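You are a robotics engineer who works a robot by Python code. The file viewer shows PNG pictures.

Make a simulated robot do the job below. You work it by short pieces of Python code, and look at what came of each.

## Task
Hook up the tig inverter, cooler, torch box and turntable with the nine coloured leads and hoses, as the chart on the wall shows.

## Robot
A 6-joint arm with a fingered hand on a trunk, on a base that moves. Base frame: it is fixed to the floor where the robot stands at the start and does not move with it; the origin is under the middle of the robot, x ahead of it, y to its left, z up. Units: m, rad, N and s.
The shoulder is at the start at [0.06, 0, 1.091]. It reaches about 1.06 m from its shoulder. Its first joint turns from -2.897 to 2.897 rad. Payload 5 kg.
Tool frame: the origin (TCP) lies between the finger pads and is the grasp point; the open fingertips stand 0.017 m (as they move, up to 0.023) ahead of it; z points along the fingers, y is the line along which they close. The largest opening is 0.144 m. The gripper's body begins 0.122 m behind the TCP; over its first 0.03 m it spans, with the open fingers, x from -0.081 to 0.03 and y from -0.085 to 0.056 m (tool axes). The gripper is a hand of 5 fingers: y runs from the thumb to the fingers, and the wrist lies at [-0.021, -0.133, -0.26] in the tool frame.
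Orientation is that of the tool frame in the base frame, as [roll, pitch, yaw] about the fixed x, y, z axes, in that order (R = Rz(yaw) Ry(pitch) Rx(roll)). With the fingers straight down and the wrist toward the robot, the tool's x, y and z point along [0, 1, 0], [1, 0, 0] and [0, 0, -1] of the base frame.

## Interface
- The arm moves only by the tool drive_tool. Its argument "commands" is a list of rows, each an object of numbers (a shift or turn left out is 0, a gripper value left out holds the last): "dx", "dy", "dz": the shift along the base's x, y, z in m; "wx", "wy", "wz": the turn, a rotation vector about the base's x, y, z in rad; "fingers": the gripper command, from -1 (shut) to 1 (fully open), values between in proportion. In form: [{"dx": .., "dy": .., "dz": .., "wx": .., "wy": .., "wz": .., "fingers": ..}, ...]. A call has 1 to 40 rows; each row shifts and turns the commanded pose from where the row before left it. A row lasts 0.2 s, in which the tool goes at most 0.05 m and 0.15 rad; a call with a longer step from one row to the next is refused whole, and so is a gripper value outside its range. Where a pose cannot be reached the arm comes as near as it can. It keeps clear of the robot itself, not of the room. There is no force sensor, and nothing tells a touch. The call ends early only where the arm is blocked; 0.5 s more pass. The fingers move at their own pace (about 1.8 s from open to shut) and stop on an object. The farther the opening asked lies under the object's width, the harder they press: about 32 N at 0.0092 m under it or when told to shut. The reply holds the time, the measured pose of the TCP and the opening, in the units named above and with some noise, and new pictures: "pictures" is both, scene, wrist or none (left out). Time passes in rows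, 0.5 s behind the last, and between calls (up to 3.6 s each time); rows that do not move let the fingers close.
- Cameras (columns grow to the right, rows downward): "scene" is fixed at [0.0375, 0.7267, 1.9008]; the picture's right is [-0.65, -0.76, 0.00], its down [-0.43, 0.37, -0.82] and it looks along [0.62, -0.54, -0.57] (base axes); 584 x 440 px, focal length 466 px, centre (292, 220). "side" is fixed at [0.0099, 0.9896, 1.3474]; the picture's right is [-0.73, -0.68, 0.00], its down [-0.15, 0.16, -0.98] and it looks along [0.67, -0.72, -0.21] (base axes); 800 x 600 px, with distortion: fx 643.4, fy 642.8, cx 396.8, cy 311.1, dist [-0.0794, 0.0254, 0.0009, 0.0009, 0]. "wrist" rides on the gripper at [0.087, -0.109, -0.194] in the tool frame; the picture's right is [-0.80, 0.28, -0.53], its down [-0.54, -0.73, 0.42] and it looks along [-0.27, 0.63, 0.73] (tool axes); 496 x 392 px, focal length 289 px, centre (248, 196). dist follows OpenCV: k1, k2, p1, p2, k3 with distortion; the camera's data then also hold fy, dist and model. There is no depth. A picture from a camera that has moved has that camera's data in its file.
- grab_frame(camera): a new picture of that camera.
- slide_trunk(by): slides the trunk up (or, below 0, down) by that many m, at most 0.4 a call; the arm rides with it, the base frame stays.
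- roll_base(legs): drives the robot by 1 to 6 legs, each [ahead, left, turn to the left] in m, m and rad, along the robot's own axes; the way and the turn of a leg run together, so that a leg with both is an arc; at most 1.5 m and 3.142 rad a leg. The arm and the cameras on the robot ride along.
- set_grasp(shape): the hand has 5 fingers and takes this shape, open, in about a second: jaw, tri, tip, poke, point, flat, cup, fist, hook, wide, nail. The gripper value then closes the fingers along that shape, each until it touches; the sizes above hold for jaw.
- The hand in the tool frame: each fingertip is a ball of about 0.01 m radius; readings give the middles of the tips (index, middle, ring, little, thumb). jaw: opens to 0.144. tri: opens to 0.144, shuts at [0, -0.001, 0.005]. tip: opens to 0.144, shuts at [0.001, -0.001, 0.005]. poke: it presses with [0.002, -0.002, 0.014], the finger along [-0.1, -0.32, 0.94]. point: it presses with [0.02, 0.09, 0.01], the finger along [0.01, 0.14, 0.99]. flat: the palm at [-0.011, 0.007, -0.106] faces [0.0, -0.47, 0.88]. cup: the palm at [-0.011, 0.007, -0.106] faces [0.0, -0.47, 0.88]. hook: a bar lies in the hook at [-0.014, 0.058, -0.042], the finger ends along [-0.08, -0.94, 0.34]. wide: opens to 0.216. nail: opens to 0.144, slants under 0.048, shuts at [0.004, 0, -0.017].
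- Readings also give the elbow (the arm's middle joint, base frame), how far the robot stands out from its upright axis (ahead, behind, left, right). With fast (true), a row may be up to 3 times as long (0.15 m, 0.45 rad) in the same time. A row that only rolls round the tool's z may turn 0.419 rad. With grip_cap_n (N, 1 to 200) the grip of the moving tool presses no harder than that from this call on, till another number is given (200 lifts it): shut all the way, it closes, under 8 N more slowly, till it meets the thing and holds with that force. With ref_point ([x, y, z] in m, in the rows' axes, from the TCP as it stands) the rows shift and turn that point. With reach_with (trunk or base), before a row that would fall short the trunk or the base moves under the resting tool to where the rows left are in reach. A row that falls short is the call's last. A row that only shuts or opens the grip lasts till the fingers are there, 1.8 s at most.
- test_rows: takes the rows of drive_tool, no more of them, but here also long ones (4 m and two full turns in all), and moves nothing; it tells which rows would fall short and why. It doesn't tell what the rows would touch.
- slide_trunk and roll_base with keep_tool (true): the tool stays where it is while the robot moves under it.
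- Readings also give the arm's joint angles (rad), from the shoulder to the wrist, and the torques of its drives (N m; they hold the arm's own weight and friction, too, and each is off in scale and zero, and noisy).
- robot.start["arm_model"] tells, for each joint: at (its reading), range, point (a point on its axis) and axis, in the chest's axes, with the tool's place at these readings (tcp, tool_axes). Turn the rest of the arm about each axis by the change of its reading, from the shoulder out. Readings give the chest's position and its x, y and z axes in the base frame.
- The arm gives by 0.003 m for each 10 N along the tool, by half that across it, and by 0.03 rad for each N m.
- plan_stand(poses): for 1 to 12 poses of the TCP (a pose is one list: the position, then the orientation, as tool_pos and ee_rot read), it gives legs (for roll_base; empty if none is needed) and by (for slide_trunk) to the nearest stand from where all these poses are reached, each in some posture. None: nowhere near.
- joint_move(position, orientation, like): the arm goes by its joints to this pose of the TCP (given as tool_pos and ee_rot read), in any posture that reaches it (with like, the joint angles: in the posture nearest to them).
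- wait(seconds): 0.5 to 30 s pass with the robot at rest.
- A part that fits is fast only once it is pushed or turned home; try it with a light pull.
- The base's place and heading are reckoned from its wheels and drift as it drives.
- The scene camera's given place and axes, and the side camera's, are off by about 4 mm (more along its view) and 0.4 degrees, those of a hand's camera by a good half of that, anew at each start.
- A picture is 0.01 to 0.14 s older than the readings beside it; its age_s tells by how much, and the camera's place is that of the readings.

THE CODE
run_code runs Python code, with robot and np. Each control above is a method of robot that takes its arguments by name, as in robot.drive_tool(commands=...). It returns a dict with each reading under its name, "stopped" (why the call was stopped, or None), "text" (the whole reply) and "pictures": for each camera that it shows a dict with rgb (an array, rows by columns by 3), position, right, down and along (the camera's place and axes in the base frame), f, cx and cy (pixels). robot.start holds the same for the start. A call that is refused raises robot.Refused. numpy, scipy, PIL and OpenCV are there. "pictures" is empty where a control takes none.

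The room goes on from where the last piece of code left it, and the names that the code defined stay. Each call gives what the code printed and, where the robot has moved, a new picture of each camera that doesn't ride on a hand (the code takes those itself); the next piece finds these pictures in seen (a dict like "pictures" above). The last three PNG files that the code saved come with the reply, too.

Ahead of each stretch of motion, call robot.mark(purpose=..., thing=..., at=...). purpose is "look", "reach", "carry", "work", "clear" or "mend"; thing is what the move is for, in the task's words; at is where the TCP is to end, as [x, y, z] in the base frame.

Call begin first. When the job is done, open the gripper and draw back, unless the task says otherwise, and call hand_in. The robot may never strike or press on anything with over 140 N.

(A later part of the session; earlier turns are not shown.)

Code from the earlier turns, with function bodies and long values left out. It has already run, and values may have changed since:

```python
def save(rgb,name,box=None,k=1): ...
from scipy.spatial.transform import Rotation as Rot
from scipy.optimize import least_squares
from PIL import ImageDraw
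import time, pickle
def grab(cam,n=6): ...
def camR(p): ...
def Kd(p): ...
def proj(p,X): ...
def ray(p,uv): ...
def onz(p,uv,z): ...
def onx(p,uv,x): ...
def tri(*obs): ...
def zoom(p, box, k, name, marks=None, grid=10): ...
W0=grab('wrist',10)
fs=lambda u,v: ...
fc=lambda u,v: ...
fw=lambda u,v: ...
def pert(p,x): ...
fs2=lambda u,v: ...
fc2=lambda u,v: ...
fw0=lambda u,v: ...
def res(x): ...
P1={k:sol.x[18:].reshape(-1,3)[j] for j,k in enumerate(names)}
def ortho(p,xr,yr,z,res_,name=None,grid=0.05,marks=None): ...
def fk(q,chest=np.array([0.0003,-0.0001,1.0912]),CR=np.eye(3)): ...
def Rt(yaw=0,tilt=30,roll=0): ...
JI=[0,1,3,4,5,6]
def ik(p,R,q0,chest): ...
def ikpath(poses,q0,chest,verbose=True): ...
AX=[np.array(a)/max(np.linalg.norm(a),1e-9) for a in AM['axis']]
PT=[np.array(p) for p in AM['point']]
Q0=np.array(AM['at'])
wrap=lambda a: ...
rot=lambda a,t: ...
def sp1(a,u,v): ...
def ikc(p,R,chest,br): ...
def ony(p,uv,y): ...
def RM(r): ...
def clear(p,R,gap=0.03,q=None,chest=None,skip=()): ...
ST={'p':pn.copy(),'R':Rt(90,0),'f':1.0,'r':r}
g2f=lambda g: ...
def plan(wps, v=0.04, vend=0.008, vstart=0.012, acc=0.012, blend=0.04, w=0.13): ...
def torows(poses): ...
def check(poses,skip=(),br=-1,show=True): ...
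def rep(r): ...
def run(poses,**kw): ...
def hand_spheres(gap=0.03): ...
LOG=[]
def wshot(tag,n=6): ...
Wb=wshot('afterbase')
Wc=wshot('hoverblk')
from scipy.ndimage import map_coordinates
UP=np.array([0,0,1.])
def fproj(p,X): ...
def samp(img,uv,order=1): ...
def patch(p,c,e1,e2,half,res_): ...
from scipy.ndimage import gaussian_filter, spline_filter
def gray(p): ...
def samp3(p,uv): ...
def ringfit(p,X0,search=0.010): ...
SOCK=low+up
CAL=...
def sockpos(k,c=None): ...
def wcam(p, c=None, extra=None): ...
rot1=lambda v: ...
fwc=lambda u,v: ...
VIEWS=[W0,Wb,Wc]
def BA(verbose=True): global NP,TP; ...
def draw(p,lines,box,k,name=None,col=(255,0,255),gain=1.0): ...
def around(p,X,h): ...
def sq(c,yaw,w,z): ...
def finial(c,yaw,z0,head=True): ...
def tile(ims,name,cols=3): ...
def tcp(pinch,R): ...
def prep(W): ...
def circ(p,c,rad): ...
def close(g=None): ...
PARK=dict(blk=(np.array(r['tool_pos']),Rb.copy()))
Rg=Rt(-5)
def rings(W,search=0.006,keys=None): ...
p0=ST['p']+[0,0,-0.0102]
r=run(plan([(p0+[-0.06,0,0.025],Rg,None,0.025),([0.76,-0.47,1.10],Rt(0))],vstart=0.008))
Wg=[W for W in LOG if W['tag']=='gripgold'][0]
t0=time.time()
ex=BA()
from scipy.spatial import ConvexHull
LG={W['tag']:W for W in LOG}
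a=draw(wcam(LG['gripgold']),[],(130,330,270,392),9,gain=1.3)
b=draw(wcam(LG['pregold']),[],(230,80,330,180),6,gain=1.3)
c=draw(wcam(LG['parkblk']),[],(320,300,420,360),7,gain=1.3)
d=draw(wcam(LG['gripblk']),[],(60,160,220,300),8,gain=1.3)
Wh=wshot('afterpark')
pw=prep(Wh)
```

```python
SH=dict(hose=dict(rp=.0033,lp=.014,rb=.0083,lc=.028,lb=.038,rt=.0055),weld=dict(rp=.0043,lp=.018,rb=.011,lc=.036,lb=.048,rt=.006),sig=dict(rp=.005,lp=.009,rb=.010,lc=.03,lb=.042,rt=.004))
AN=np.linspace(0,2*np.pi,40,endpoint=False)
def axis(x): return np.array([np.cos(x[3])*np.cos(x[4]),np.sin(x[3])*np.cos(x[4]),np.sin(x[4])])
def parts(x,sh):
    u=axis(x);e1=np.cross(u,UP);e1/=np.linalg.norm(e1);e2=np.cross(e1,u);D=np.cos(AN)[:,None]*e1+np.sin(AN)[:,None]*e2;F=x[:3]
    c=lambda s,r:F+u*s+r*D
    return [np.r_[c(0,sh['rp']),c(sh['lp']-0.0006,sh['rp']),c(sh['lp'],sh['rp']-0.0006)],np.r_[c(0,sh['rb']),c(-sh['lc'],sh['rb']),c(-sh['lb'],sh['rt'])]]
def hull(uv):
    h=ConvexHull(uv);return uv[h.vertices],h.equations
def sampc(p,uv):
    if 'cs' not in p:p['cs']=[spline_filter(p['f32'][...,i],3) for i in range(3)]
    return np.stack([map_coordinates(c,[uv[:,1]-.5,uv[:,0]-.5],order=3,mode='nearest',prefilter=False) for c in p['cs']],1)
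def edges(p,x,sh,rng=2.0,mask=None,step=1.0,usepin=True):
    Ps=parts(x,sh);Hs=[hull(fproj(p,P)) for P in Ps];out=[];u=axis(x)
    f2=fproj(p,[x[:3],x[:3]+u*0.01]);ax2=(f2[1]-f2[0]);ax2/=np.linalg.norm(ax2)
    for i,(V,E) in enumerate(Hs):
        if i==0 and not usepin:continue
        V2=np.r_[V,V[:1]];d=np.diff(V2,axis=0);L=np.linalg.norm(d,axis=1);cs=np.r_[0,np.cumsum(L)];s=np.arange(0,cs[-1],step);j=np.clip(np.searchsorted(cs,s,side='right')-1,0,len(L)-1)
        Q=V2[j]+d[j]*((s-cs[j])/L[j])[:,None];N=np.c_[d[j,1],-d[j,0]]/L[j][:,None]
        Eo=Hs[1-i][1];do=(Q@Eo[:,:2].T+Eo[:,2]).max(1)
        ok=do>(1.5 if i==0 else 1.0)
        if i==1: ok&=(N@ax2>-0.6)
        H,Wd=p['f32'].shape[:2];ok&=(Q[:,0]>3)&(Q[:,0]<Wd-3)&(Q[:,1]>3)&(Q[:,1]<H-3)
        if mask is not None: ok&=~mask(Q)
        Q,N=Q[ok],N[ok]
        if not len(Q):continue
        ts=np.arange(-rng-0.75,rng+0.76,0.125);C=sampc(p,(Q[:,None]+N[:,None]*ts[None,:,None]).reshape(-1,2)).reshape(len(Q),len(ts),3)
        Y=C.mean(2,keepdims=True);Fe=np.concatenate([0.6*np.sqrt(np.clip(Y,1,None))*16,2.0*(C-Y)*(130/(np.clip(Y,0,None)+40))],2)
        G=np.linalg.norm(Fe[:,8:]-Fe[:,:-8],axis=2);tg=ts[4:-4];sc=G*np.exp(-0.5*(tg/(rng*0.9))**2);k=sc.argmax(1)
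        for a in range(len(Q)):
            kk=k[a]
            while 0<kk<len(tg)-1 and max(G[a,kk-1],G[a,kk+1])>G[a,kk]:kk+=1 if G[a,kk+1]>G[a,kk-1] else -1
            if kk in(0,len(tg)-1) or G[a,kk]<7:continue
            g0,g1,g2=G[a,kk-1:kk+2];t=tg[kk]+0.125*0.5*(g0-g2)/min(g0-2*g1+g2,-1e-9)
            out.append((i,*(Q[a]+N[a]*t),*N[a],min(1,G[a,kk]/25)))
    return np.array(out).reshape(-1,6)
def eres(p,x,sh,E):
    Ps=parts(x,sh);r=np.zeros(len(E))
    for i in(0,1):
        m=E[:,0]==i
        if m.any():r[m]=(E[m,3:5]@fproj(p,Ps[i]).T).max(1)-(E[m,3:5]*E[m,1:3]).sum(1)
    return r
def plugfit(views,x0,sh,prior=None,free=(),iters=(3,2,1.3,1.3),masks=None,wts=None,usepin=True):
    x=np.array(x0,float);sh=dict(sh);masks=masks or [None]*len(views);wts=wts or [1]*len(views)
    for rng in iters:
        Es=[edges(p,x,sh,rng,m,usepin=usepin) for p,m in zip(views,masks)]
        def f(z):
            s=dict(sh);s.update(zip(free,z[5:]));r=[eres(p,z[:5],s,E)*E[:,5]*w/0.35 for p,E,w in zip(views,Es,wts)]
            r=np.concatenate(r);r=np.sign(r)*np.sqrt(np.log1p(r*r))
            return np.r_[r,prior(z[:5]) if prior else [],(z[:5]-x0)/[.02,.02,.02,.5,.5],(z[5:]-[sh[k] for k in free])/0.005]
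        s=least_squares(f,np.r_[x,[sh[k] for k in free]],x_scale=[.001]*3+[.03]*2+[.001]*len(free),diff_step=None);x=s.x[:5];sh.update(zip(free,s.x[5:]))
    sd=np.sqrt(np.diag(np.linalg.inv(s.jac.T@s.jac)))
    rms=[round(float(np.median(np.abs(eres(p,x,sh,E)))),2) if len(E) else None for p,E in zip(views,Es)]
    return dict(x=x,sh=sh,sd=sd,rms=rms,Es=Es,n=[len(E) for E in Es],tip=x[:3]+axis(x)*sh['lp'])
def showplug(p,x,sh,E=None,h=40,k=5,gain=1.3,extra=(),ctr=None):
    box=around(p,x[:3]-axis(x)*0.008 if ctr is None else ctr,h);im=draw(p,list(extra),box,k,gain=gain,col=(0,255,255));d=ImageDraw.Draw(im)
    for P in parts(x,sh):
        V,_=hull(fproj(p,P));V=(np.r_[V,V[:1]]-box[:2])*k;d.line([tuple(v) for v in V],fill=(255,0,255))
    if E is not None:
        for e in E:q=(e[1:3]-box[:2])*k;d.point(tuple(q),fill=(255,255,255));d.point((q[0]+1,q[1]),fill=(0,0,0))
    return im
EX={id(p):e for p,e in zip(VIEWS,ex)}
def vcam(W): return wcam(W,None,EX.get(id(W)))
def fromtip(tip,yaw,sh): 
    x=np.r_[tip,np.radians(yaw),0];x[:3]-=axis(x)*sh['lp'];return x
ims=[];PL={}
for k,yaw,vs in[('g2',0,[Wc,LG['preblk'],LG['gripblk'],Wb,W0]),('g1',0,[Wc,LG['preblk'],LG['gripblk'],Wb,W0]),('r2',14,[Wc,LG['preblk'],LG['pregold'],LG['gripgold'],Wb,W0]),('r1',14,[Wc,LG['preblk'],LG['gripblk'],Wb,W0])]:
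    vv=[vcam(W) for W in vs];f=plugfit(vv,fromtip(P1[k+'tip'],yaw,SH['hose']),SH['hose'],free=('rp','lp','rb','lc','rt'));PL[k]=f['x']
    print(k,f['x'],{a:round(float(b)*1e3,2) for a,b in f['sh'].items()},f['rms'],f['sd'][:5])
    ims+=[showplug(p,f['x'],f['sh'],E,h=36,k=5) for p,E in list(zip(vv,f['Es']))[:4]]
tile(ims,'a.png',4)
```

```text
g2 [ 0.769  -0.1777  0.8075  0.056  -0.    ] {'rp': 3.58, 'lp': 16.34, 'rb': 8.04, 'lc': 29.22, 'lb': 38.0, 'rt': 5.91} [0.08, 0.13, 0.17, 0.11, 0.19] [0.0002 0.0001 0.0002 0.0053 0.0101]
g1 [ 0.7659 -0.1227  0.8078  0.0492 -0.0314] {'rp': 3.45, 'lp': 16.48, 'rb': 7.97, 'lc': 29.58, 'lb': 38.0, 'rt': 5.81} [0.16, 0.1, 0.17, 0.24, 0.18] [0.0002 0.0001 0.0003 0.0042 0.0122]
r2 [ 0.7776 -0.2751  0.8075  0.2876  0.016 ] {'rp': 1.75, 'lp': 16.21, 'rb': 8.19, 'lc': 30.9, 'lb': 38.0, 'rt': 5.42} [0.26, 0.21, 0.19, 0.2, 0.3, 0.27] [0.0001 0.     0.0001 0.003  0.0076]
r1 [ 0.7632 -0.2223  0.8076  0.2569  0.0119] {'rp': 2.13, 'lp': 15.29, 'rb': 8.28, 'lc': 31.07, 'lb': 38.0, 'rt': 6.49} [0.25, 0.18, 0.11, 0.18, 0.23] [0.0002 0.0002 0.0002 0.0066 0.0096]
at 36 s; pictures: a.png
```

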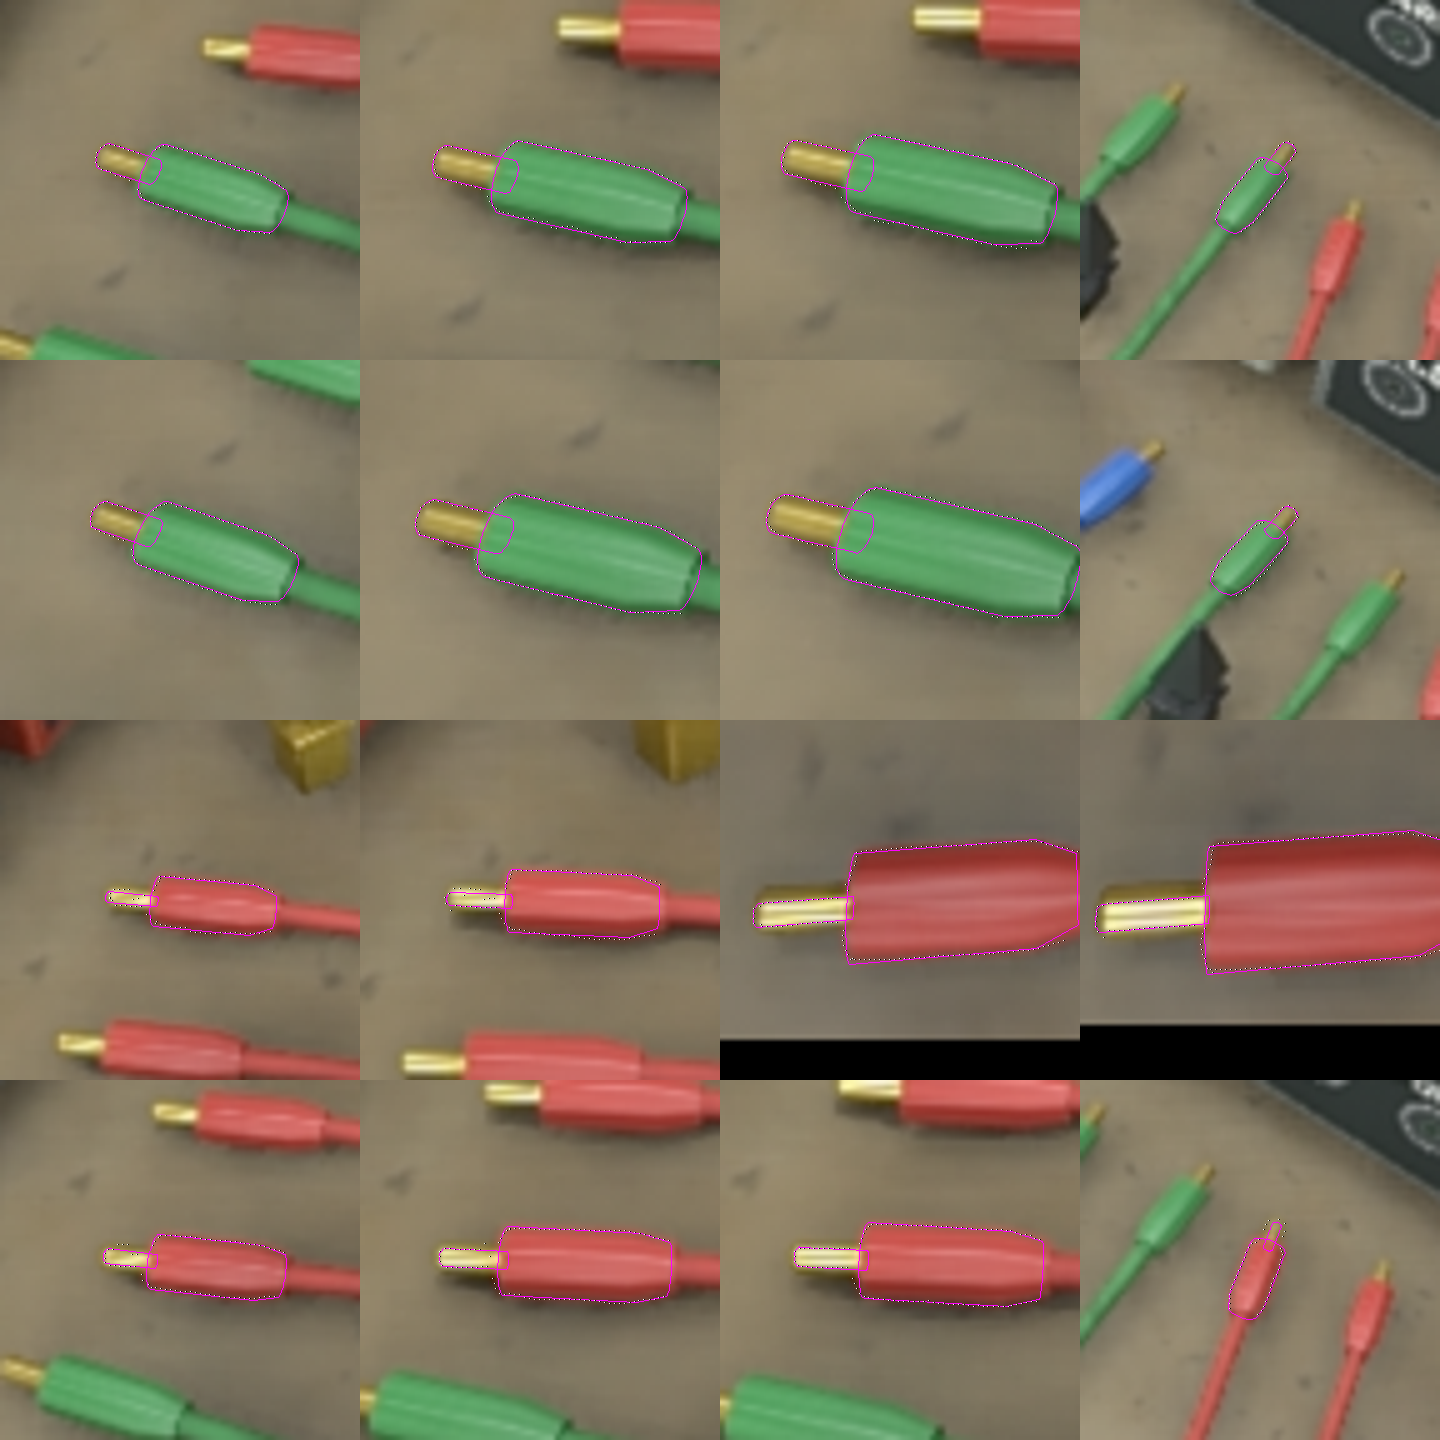

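```python
ZB=0.7995
SH['hose']=dict(rp=.0035,lp=.016,rb=.008,lc=.030,lb=.040,rt=.0055,gold=1)
SH['weld']['gold']=1;SH['sig']['gold']=0
def edges(p,x,sh,rng=2.0,mask=None,step=1.0,usepin=True):
    Ps=parts(x,sh);Hs=[hull(fproj(p,P)) for P in Ps];out=[];u=axis(x)
    f2=fproj(p,[x[:3],x[:3]+u*0.01]);ax2=(f2[1]-f2[0]);ax2/=np.linalg.norm(ax2)
    for i,(V,E) in enumerate(Hs):
        if i==0 and not usepin:continue
        V2=np.r_[V,V[:1]];d=np.diff(V2,axis=0);L=np.linalg.norm(d,axis=1);cs=np.r_[0,np.cumsum(L)];s=np.arange(0,cs[-1],step);j=np.clip(np.searchsorted(cs,s,side='right')-1,0,len(L)-1)
        Q=V2[j]+d[j]*((s-cs[j])/L[j])[:,None];N=np.c_[d[j,1],-d[j,0]]/L[j][:,None]
        Eo=Hs[1-i][1];do=(Q@Eo[:,:2].T+Eo[:,2]).max(1)
        ok=do>(1.5 if i==0 else 1.0)
        if i==1: ok&=(N@ax2>-0.6)
        H,Wd=p['f32'].shape[:2];ok&=(Q[:,0]>3)&(Q[:,0]<Wd-3)&(Q[:,1]>3)&(Q[:,1]<H-3)
        if mask is not None: ok&=~mask(Q)
        Q,N=Q[ok],N[ok]
        if not len(Q):continue
        ts=np.arange(-rng-0.75,rng+0.76,0.125);C=sampc(p,(Q[:,None]+N[:,None]*ts[None,:,None]).reshape(-1,2)).reshape(len(Q),len(ts),3)
        Y=np.clip(C.mean(2,keepdims=True),1,None)
        if i==0 and sh.get('gold'):
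            Yl=(C[...,:2].mean(2,keepdims=True)-C[...,2:])*(130/(Y+40));Fe=np.clip(np.maximum(Yl,(Y-110)*1.5),0,75)
        else: Fe=np.concatenate([0.6*np.sqrt(Y)*16,2.0*(C-Y)*(130/(Y+40))],2)
        G=np.linalg.norm(Fe[:,8:]-Fe[:,:-8],axis=2)
        if i==0 and sh.get('gold'):G=np.clip((Fe[:,:-8]-Fe[:,8:])[...,0],0,None)
        tg=ts[4:-4];sc=G*np.exp(-0.5*(tg/(rng*0.9))**2);k=sc.argmax(1)
        for a in range(len(Q)):
            kk=k[a]
            while 0<kk<len(tg)-1 and max(G[a,kk-1],G[a,kk+1])>G[a,kk]:kk+=1 if G[a,kk+1]>G[a,kk-1] else -1
            if kk in(0,len(tg)-1) or G[a,kk]<7:continue
            g0,g1,g2=G[a,kk-1:kk+2];t=tg[kk]+0.125*0.5*(g0-g2)/min(g0-2*g1+g2,-1e-9)
            out.append((i,*(Q[a]+N[a]*t),*N[a],min(1,G[a,kk]/25)*(0.7 if i==0 else 1)))
    return np.array(out).reshape(-1,6)
def grasp_pose(x,s=0.019,tilt=30,roll=0,h=0.0108,dyaw=0):
    R=Rt(np.degrees(x[3])+dyaw,tilt,roll);c=x[:3]-axis(x)*s;c[2]=ZB+h
    return tcp(c,R),R
g,Rg2=grasp_pose(PL['g2'])
robot.mark(purpose='reach',thing='green hose, right plug',at=list(g))
ps=plan([(g+[-0.04,-0.03,0.12],Rg2,0.034),(g+[-0.012,0,0.035],Rg2,0.028,0.02)]);check(ps)
r=run(ps,pictures='wrist');pa=r['pictures']['wrist']
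W=wshot('pre_g2');pw=prep(W)
r2=robot.wait(seconds=0.5);rep(r2);W2=wshot('pre_g2b');pw2=prep(W2)
for p,rr in((pa,r),(W['raw'],r),(W2['raw'],r2)):print(p['position'],(RM(rr).T@(p['position']-np.array(rr['tool_pos']))).round(4),Rot.from_matrix(camR(p)@RM(rr)).as_rotvec().round(4))
print(rings(W));print(rings(W2))
f=plugfit([pw2],PL['g2'],SH['hose'],prior=lambda x:[(x[2]-0.8075)/0.0003,x[4]/0.01]);print(f['x'],f['rms'],PL['g2'])
showplug(pw2,f['x'],f['sh'],f['Es'][0],h=70,k=7).save('a.png');print(r2['fingertips'])
```

```text
rows 15 clear (0.0376, 'bench', 0, 14) J4 2.03..2.34 J5 -0.92..-0.74 J6 -0.71..0.29 elbow>=1.86 maxstep 0.12
t 39.3 pos [0.7325, -0.1781, 0.8495] err mm [-2.6  0.8  0.1] rot err [-0.007  0.    -0.002] gap 0.0259 stopped None
t 39.8 pos [0.7324, -0.1782, 0.8495] err mm [-2.7  0.7  0.1] rot err [-0.006  0.003 -0.   ] gap 0.0259 stopped None
[ 0.7056 -0.0678  1.0599] [ 0.0874 -0.1102 -0.1933] [ 0.6139 -0.7974 -2.4825]
[ 0.7056 -0.0678  1.0599] [ 0.0874 -0.1102 -0.1933] [ 0.6139 -0.7974 -2.4825]
[ 0.7056 -0.0681  1.06  ] [ 0.087  -0.1102 -0.1935] [ 0.6113 -0.7986 -2.4837]
{'COLD': ([0.8, -0.8], np.float64(14.9), 48), 'WARM': ([0.7, -0.7], np.float64(14.8), 48), 'POWER': ([0.5, -0.7], np.float64(14.9), 48), 'MINUS': ([0.5, -0.6], np.float64(14.7), 48), 'SWITCH': ([0.7, -0.4], np.float64(14.8), 48), 'TGAS': ([0.7, -0.4], np.float64(14.8), 48), 'PUMP': ([0.6, -0.4], np.float64(14.7), 48)}
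{'COLD': ([0.8, -0.6], np.float64(14.8), 48), 'WARM': ([0.8, -0.6], np.float64(14.8), 48), 'POWER': ([0.7, -0.6], np.float64(14.8), 48), 'MINUS': ([0.7, -0.5], np.float64(14.7), 48), 'SWITCH': ([0.8, -0.3], np.float64(14.8), 48), 'TGAS': ([0.8, -0.4], np.float64(14.8), 48), 'PUMP': ([0.7, -0.4], np.float64(14.7), 48)}
[ 0.7693 -0.1767  0.8075  0.0601 -0.0007] [0.12] [ 0.769  -0.1777  0.8075  0.056  -0.    ]
[[0.0, 0.0236, 0.0056], [-0.0118, -0.0056, -0.067], [-0.0352, -0.0102, -0.0788], [-0.0513, -0.0106, -0.0881], [0.0003, -0.0242, 0.0044]]
at 40 s; pictures: scene, side, a.png
```

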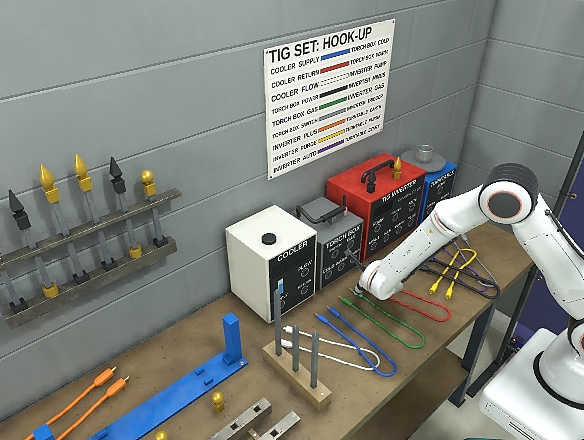

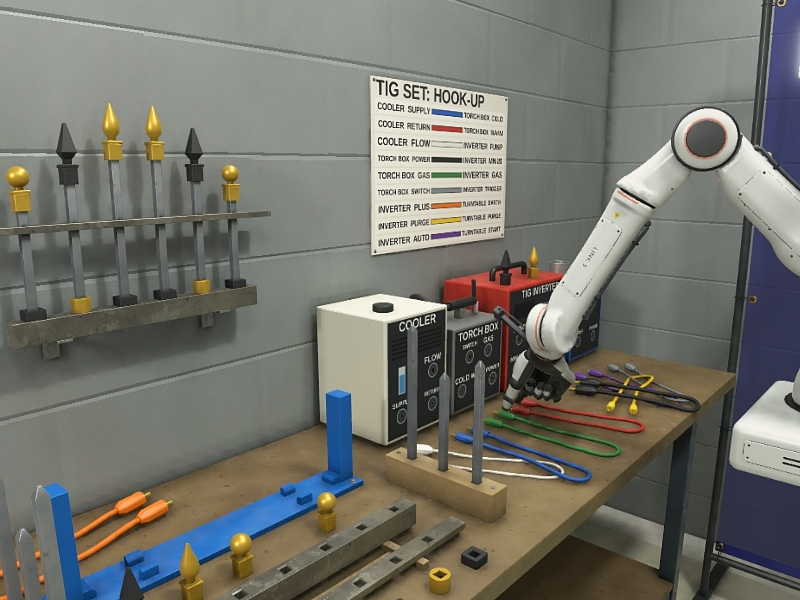

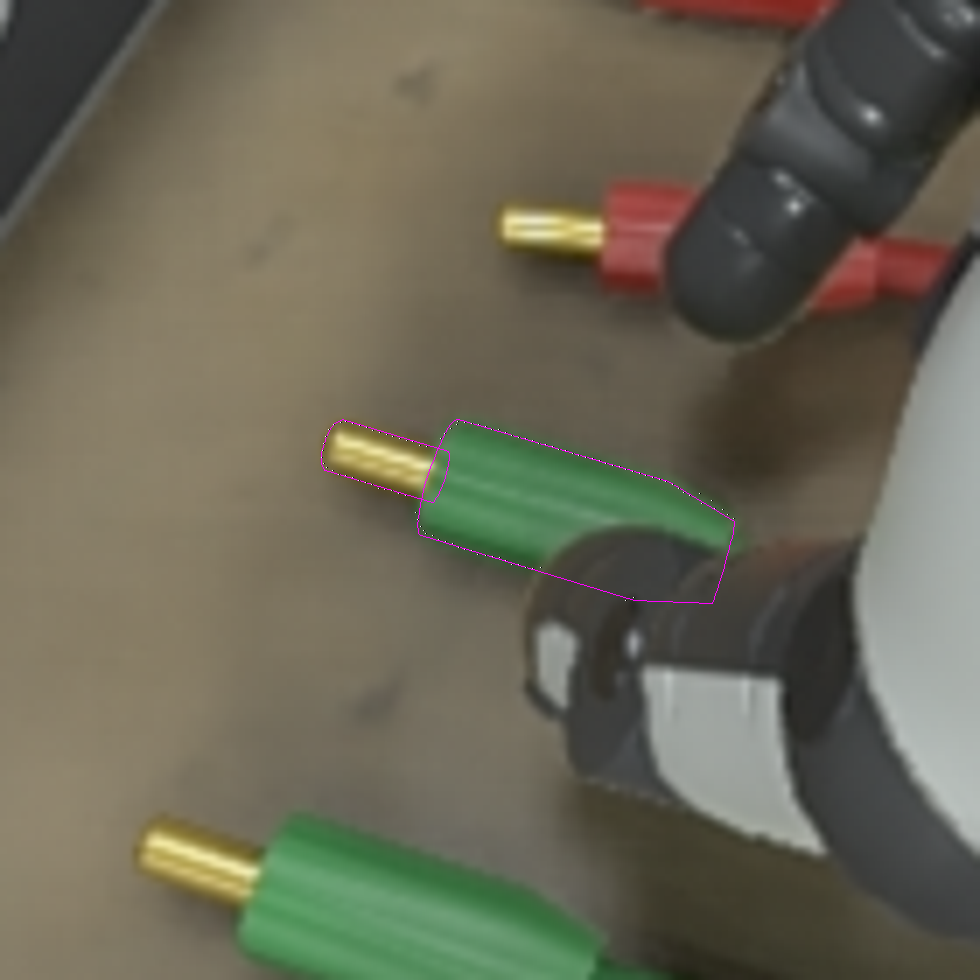

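```python
rel=[(RM(W['r']).T@(W['raw']['position']-np.array(W['r']['tool_pos'])),Rot.from_matrix(camR(W['raw'])@RM(W['r']))) for W in LOG+[W0]]
MP=np.mean([a for a,b in rel],0);MR=Rot.concatenate([b for a,b in rel]).mean().as_matrix();print(MP)
MP=np.array([0.087,-0.1089,-0.1939])
def ctool(W):
    # tool pose that goes with this (maybe re-registered) calibrated camera
    m=CAL['mount'];Rc=rot1(m[3:]).T@camR(W);pos=W['position']-Rc.T@m[:3];R=Rc.T@MR;return pos-R@MP,R
def regview(W,verbose=True,prior=(0.0008,0.0015)):
    # camera re-registered on the socket rings that it sees
    o=rings(W,0.006);ks=list(W['rings'])
    if not ks: W['ex']=np.zeros(6);return wcam(W)
    uv=np.array([W['rings'][k]['uv'] for k in ks]);X=np.array([P1[k] for k in ks])
    s=least_squares(lambda e:np.r_[((fproj(wcam(W,None,e),X)-uv)/0.1).ravel(),e/([prior[0]]*3+[prior[1]]*3)],np.zeros(6),x_scale=0.001,loss='soft_l1')
    W['ex']=s.x;q=wcam(W,None,s.x)
    if verbose:print('reg',ks,'ex',(s.x*1e3).round(1),'px',np.abs(fproj(q,X)-uv).max().round(2))
    return q
q=regview(W2);pt,Rt_=ctool(q);print(pt,ST['p'],Rot.from_matrix(Rt_@ST['R'].T).as_rotvec())
f=plugfit([q],PL['g2'],SH['hose'],prior=lambda x:[(x[2]-0.8075)/0.0003,x[4]/0.01]);print(f['x'])
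g,Rg2=grasp_pose(f['x']);err=pt-ST['p'];print(err)
gc=g-err*[0.8,0.8,0.5]
r=run(plan([(gc+[0,0,0.012],Rg2,0.028),(gc,Rg2,0.026,0.006)],v=0.012,vend=0.004,blend=0.01))
W=wshot('at_g2');prep(W);q=regview(W);pt,_=ctool(q);print('true-wanted',(pt-g)*1000)
showplug(q,f['x'],f['sh'],None,h=50,k=7).save('a.png')
def side(n=6):
    p=grab('side',n);p.update({k:CAL['Scam'][k] for k in('position','right','down','along')});return p
def scene(n=6):
    p=grab('scene',n);p.update({k:CAL['Ccam'][k] for k in('position','right','down','along')});return p
Sa=side();showplug(Sa,f['x'],f['sh'],None,h=50,k=9).save('b.png');print(r['joint torques'],r['fingertips'])
```

```text
[ 0.0869 -0.109  -0.1939]
reg ['COLD', 'WARM', 'POWER', 'MINUS', 'SWITCH', 'TGAS', 'PUMP'] ex [ 0.2 -0.7 -0.1 -0.9 -1.  -0.7] px 0.05
[ 0.733  -0.1774  0.849 ] [ 0.7351 -0.1789  0.8494] [-0.0051  0.002  -0.0005]
[ 0.7697 -0.1777  0.8075  0.0594 -0.0005]
[-0.0022  0.0015 -0.0004]
t 40.9 pos [0.7495, -0.1797, 0.8187] err mm [-0.   0.5  4.1] rot err [-0.002 -0.002 -0.004] gap 0.025 stopped None
reg ['COLD', 'WARM', 'POWER', 'MINUS', 'SWITCH', 'TGAS'] ex [ 0.   0.4 -1.1  0.1  0.3 -1.1] px 0.07
true-wanted [ 1.8678 -0.4266  3.6059]
[1.08, -26.1, 0.13, -7.48, -1.09, -1.55, -0.31] [[-0.0004, 0.0228, 0.0064], [-0.0118, -0.0056, -0.067], [-0.0352, -0.0102, -0.0788], [-0.0513, -0.0106, -0.0881], [0.0001, -0.0239, 0.0033]]
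at 41 s; pictures: scene, side, a.png, b.png
```

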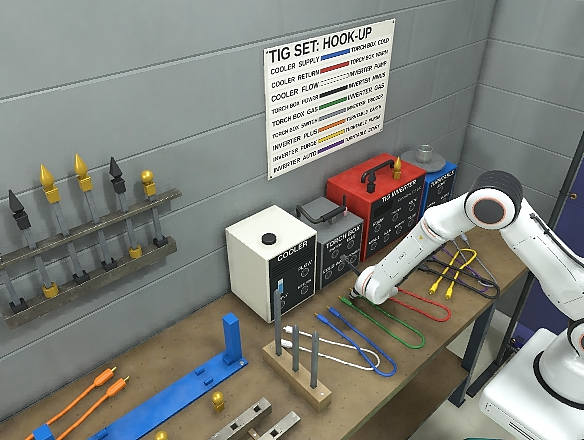

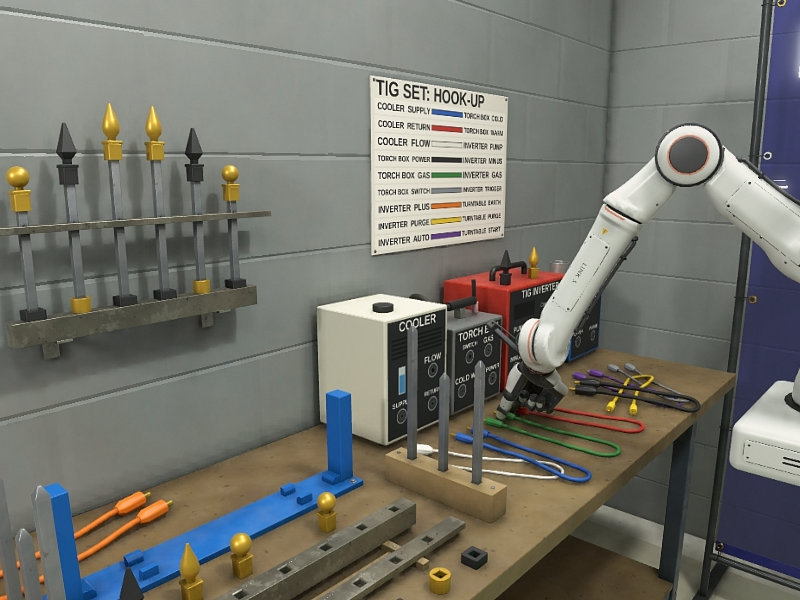

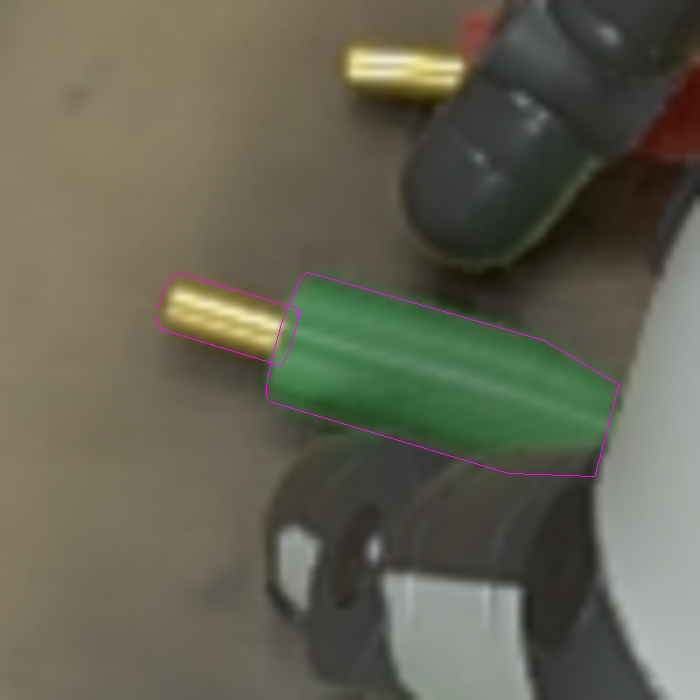

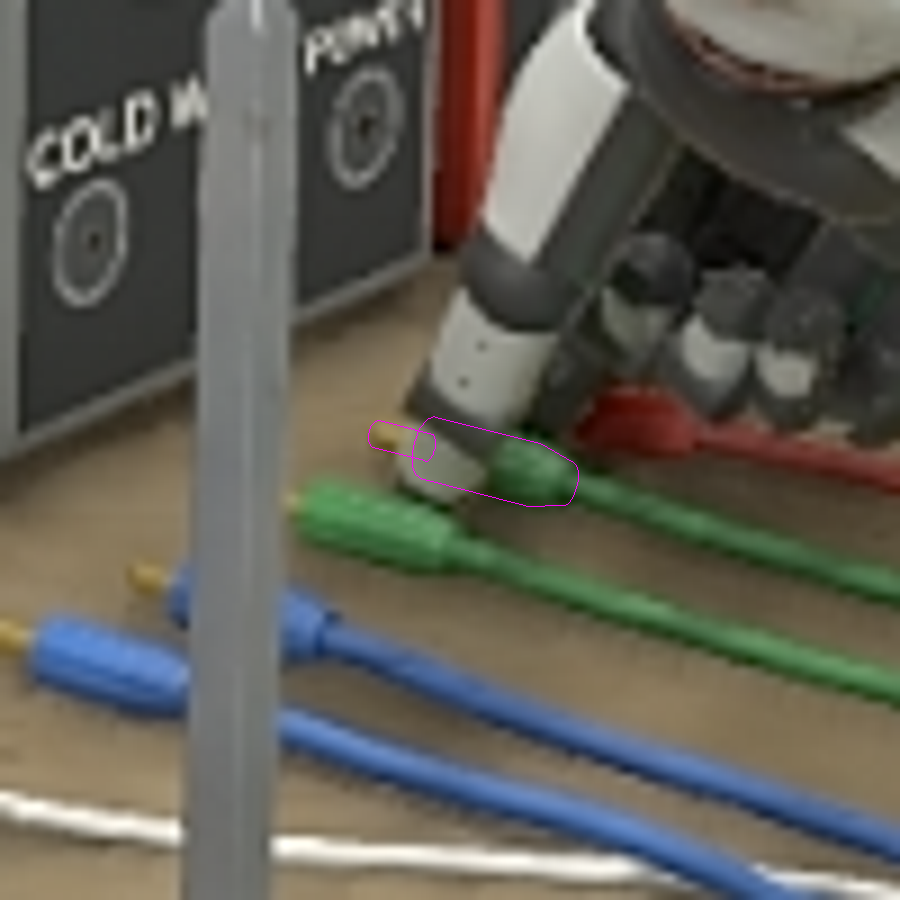

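```python
for W in LOG[-6:]:print(W['tag'],W['r']['joint torques'],W['r']['joint angles'],W['r']['chest position'],W['r']['trunk travel left (down, up)'])
W=wshot('at_g2b');prep(W);q=regview(W);pt,_=ctool(q);print('true-wanted',(pt-g)*1000)
Sa=side();zoom(Sa,(490,380,580,440),14,'b.png')
```

```text
gripgold [0.0, -31.36, 0.07, -10.61, -1.38, -2.14, -0.08] [-0.005, 0.707, 0.0, 1.908, 1.868, -0.805, 0.202] [0.0619, -0.2151, 1.1507] [-0.56, 0.03]
parkgold [0.27, -37.49, 0.07, -17.01, -2.35, 0.15, -0.04] [0.223, 0.616, 0.0, 1.237, 2.618, -1.009, -0.857] [0.0622, -0.2157, 1.1507] [-0.56, 0.03]
afterpark [0.04, -26.9, 0.13, -16.4, -1.8, -0.23, -0.13] [0.251, 0.25, 0.0, 1.834, 2.379, -0.737, -0.771] [0.0627, -0.2163, 1.1507] [-0.56, 0.03]
pre_g2 [0.36, -29.74, 0.18, -9.16, -1.52, -2.04, -0.12] [-0.339, 0.668, 0.0, 1.965, 2.032, -0.922, 0.286] [0.0625, -0.2146, 1.1509] [-0.56, 0.03]
pre_g2b [0.33, -28.85, 0.18, -9.95, -1.37, -2.06, -0.14] [-0.337, 0.667, 0.0, 1.965, 2.032, -0.92, 0.284] [0.0625, -0.2146, 1.1508] [-0.56, 0.03]
at_g2 [1.08, -26.1, 0.13, -7.48, -1.09, -1.55, -0.31] [-0.321, 0.764, 0.0, 1.894, 1.984, -0.902, 0.318] [0.0621, -0.2146, 1.151] [-0.56, 0.03]
reg ['COLD', 'WARM', 'POWER', 'MINUS', 'SWITCH', 'TGAS'] ex [ 0.   0.4 -1.1  0.1  0.3 -1.1] px 0.07
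true-wanted [ 1.8703 -0.4293  3.6035]
at 41 s; pictures: b.png
```

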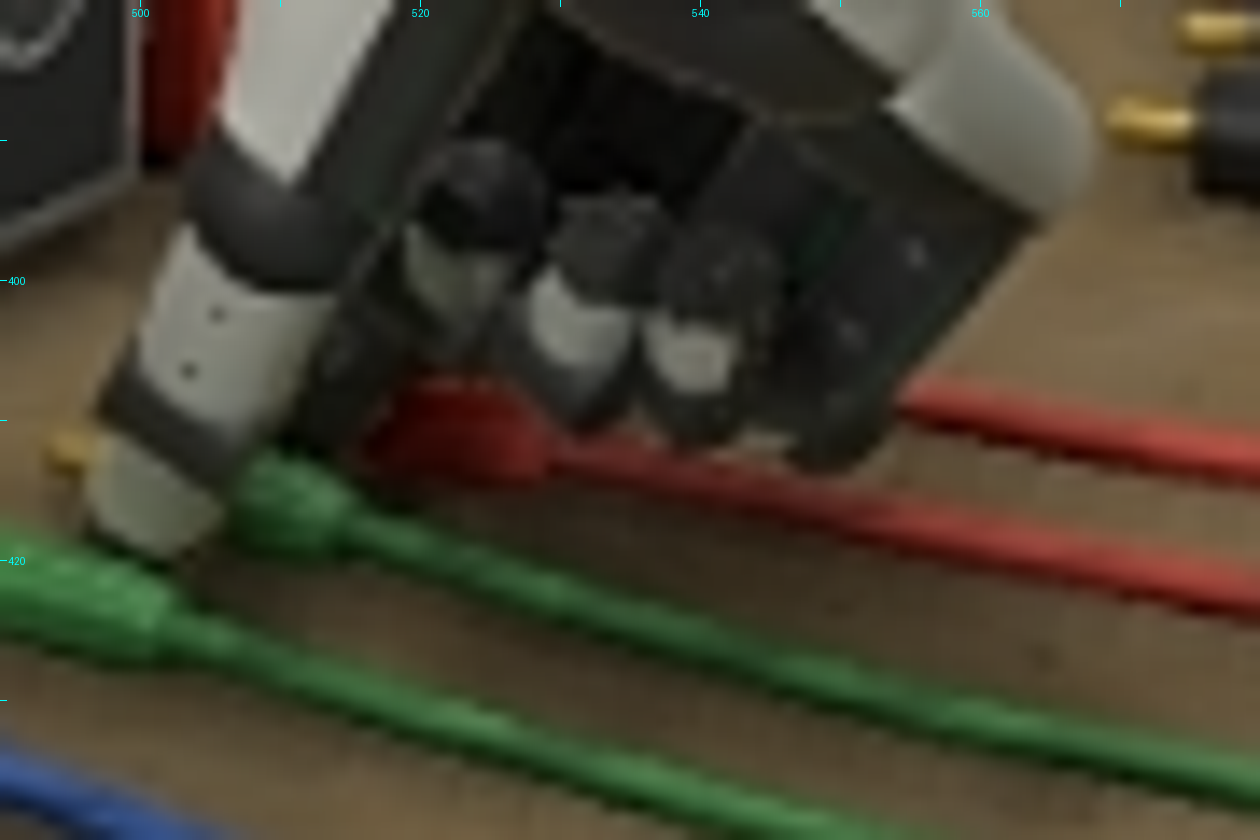

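```python
def tipsw(W,q=None):
    pt,R=ctool(q or wcam(W));return np.array(W['r']['fingertips'])[[0,4]]@R.T+pt
T=tipsw(W,q);print(T)
L=[circ(Sa,t,0.01) for t in T]+[sq(t,0,0.02,ZB) for t in T]
a=draw(Sa,L,(485,390,555,435),16,gain=1.5)
b=draw(q,[circ(q,t,0.01) for t in T],(195,205,295,305),8,gain=1.6)
a.save('a.png');b.save('b.png')
print('knuckle',ony(Sa,(549.5,413.5),-0.238), 'thumb bottom',ony(Sa,(501,419.7),T[1,1]))
def jac(q7,chest,pt):
    T4=np.eye(4);J=[]
    for i in JI:
        a=T4[:3,:3]@AX[i];o=T4[:3,:3]@PT[i]+T4[:3,3]+chest;J.append(np.cross(a,pt-o))
        R=rot(AX[i],q7[i]-Q0[i]);M=np.eye(4);M[:3,:3]=R;M[:3,3]=PT[i]-R@PT[i];T4=T4@M
    return np.array(J)
q7=np.array(r['joint angles']);chs=np.array(r['chest position']);pt,Rr=ctool(q)
dt=(np.array(r['joint torques'])-np.array(r2['joint torques']))[JI]-[0,-1.4,0,0,0,0];print(dt)
for n,X in[('thumb',T[1]-[0,0,.01]),('index',T[0]-[0,0,.01]),('knuckle',pt+Rr@[-0.065,0.053,-0.04])]:
    J=jac(q7,chs,X);w=np.array([0.4,1,0.7,0.15,0.15,0.07]);F,*_=np.linalg.lstsq(-J/w[:,None],dt/w,rcond=None);print(n,F,(-J@F-dt).round(2))
```

```text
[[ 0.7538 -0.2021  0.8123]
 [ 0.7501 -0.1555  0.8151]]
knuckle [ 0.6757 -0.238   0.8148] thumb bottom [ 0.751  -0.1555  0.8045]
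[ 0.75  4.15  2.47  0.28  0.51 -0.17]
thumb [-2.0761  1.0502  7.7369] [ 0.03  0.04 -0.77  0.02 -0.02 -0.06]
index [-0.9857  1.378   6.2807] [ 0.13 -0.53 -0.68  0.16  0.06  0.03]
knuckle [0.3662 1.986  4.5707] [ 0.36 -1.45 -0.8   0.16 -0.12  0.23]
at 41 s; pictures: a.png, b.png
```

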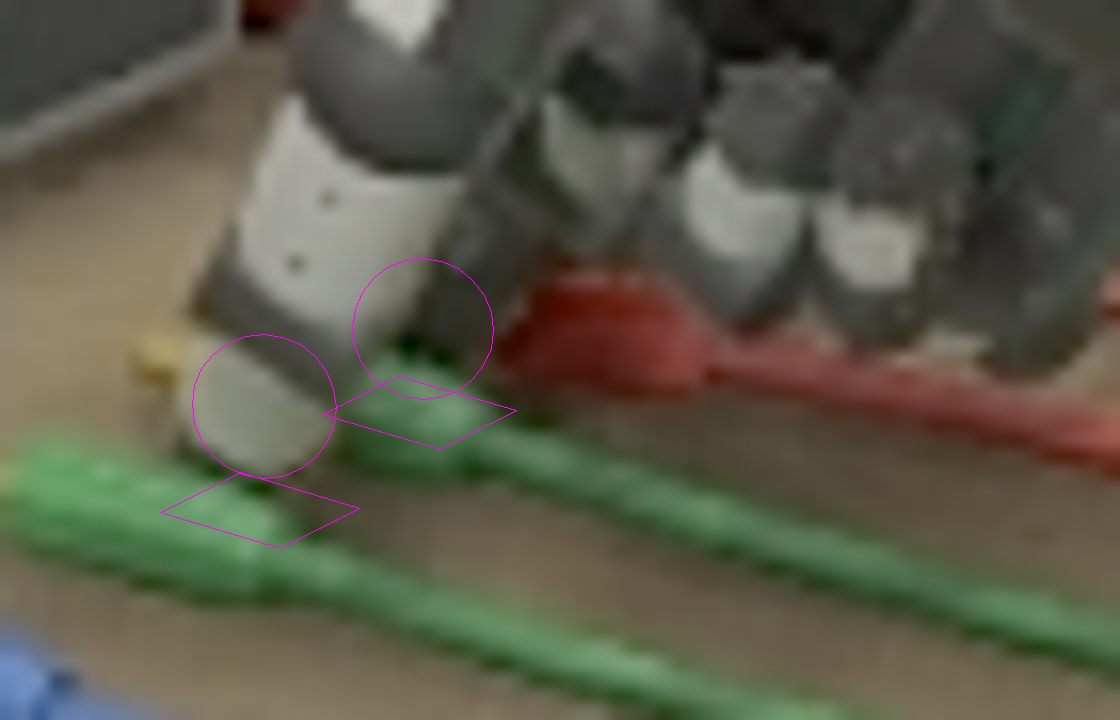

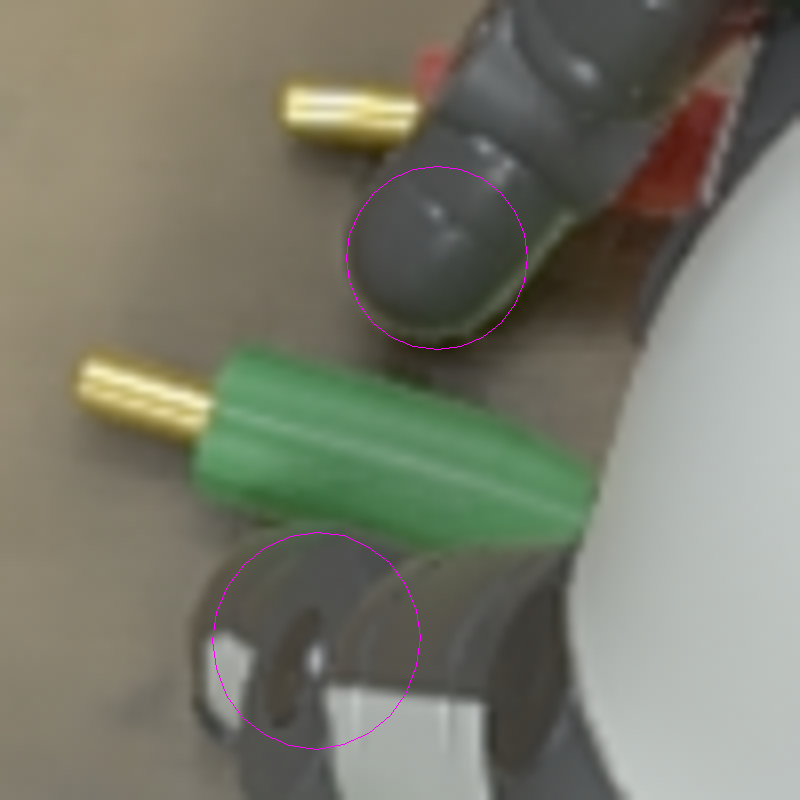

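```python
Rn_=Rt(np.degrees(f['x'][3]),30,4)
pc=ST['p']+[-0.001,0,0.0008]
r=run(plan([(pc,Rn_,None)],v=0.004)+[(pc,Rn_,-1.0)],grip_cap_n=200);print(r['fingertips'],r['joint torques'])
W=wshot('grip_g2');prep(W);q=regview(W);T=tipsw(W,q);print(T)
def fmask(q,T,rad=(0.0115,0.0135)):
    cs=fproj(q,T);rp=[rad[i]*q['f']/((T[i]-q['position'])@q['along'])*1.05 for i in(0,1)]
    def m(Q):
        a=(np.linalg.norm(Q-cs[0],axis=1)<rp[0])|(np.linalg.norm(Q-cs[1],axis=1)<rp[1])
        return a|((Q[:,0]>cs[1][0])&(Q[:,1]>cs[1][1]-rp[1]))|(Q[:,0]>262)
    return m
f2=plugfit([q],f['x'],SH['hose'],prior=lambda x:[(x[2]-0.8075)/0.001,x[4]/0.03],masks=[fmask(q,T)]);print(f2['x'],f['x'],f2['rms'],f2['sd'])
a=showplug(q,f2['x'],f2['sh'],f2['Es'][0],h=45,k=8,extra=[circ(q,t,0.01) for t in T])
Sa=side();b=showplug(Sa,f2['x'],f2['sh'],None,h=30,k=12,extra=[circ(Sa,t,0.01) for t in T]);tile([a,b],'a.png')
```

```text
t 42.7 pos [0.749, -0.1813, 0.8192] err mm [ 0.5 -1.1  3.8] rot err [-0.002  0.003 -0.004] gap 0.0085 stopped None
[[0.003, 0.0139, 0.005], [-0.0125, -0.0054, -0.0751], [-0.0348, -0.0092, -0.0859], [-0.0509, -0.0095, -0.0937], [0.0005, -0.0133, 0.0037]] [0.02, -28.07, 0.01, -7.42, -0.89, -1.29, -0.36]
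reg ['COLD', 'WARM', 'POWER', 'MINUS', 'IGAS', 'SWITCH', 'TGAS'] ex [ 0.4  0.8 -1.  -0.4  0.4 -3.9] px 0.05
[[ 0.7545 -0.1937  0.8137]
 [ 0.7502 -0.1668  0.8154]]
[ 0.7695 -0.1795  0.8074  0.0669 -0.0149] [ 0.7697 -0.1777  0.8075  0.0594 -0.0005] [0.17] [0.0003 0.0004 0.001  0.0111 0.0228]
at 43 s; pictures: scene, side, a.png
```

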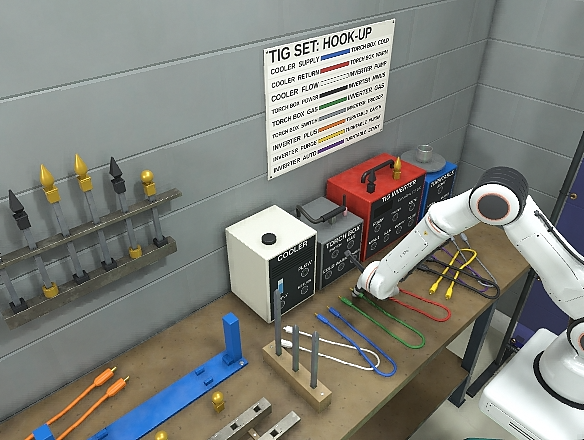

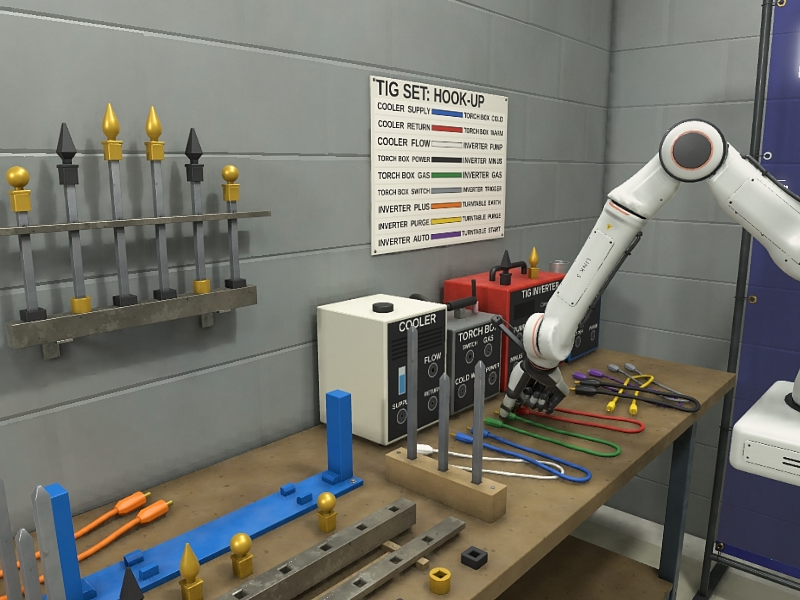

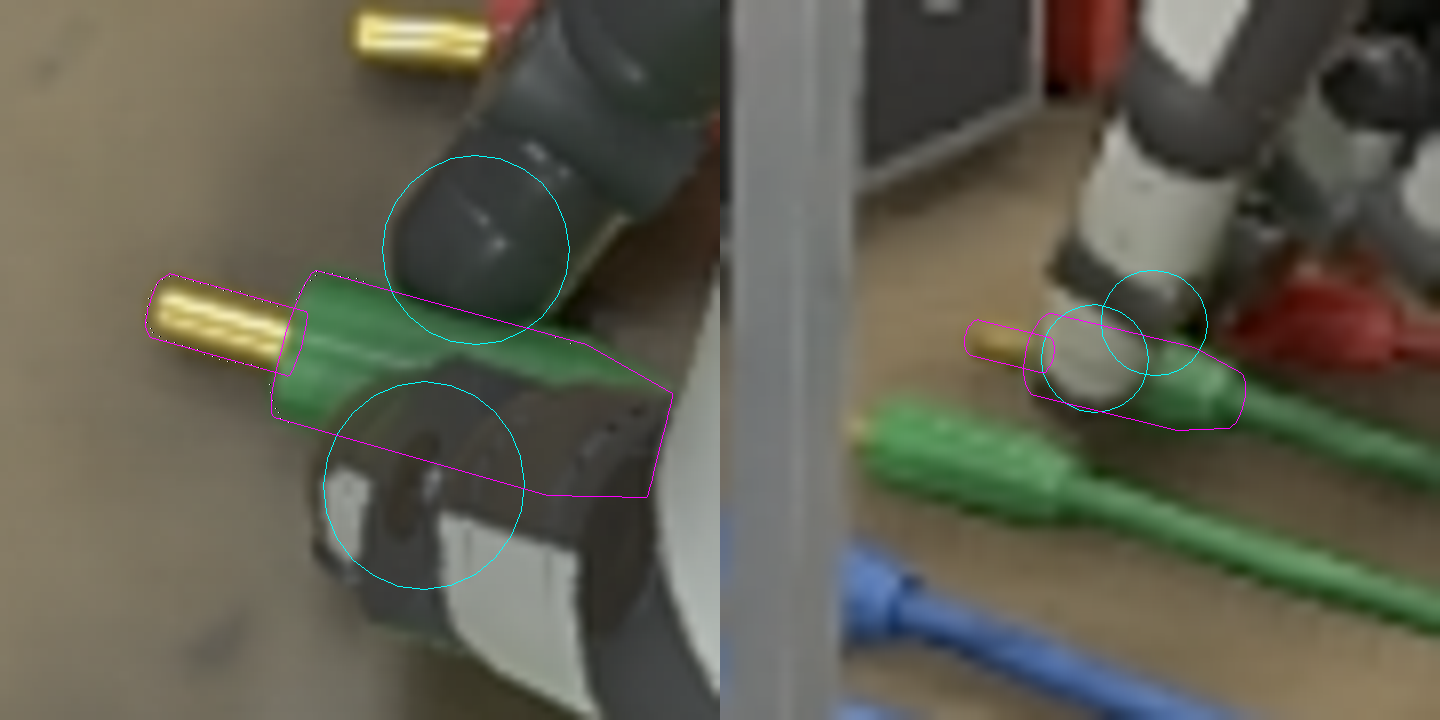

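```python
def intool(x,q):
    pt,R=ctool(q);return R.T@(x[:3]-pt),R.T@axis(x)
def fromtool(Fu,q):
    pt,R=ctool(q);u=R@Fu[1];return np.r_[pt+R@Fu[0],np.arctan2(u[1],u[0]),np.arcsin(u[2])]
IH=intool(f2['x'],q);print(IH)
robot.mark(purpose='carry',thing='green hose plug to INVERTER GAS',at=list(P1['IGAS']+[-0.022,0,0.008]))
r=run(plan([(ST['p']+[0,0,0.035],None,None)],v=0.008,vstart=0.004,vend=0.004));print(r['fingertips'],r['joint torques'])
W=wshot('lift_g2');prep(W);q=regview(W);T=tipsw(W,q);print(T)
x=fromtool(IH,q);Sa=side()
a=showplug(q,x,SH['hose'],None,h=45,k=8,extra=[circ(q,t,0.01) for t in T])
b=showplug(Sa,x,SH['hose'],None,h=30,k=12,extra=[circ(Sa,t,0.01) for t in T]);tile([a,b],'a.png')
```

```text
(array([0.0131, 0.0009, 0.019 ]), array([ 0.8583, -0.0103,  0.5131]))
t 44.2 pos [0.7478, -0.18, 0.8503] err mm [-0.7  0.2 -0.1] rot err [-0.002  0.004 -0.003] gap 0.0084 stopped None
[[0.0019, 0.0147, 0.0063], [-0.0126, -0.003, -0.084], [-0.0362, -0.0064, -0.094], [-0.0532, -0.0067, -0.1006], [-0.0006, -0.0144, 0.004]] [0.3, -29.6, 0.06, -10.54, -1.53, -1.8, -0.08]
reg ['COLD', 'WARM', 'POWER', 'MINUS', 'SWITCH', 'TGAS', 'PUMP'] ex [ 0.3  0.2 -1.2 -1.6  0.  -0.2] px 0.09
[[ 0.7535 -0.1941  0.845 ]
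 [ 0.7486 -0.1653  0.8478]]
at 44 s; pictures: scene, side, a.png
```

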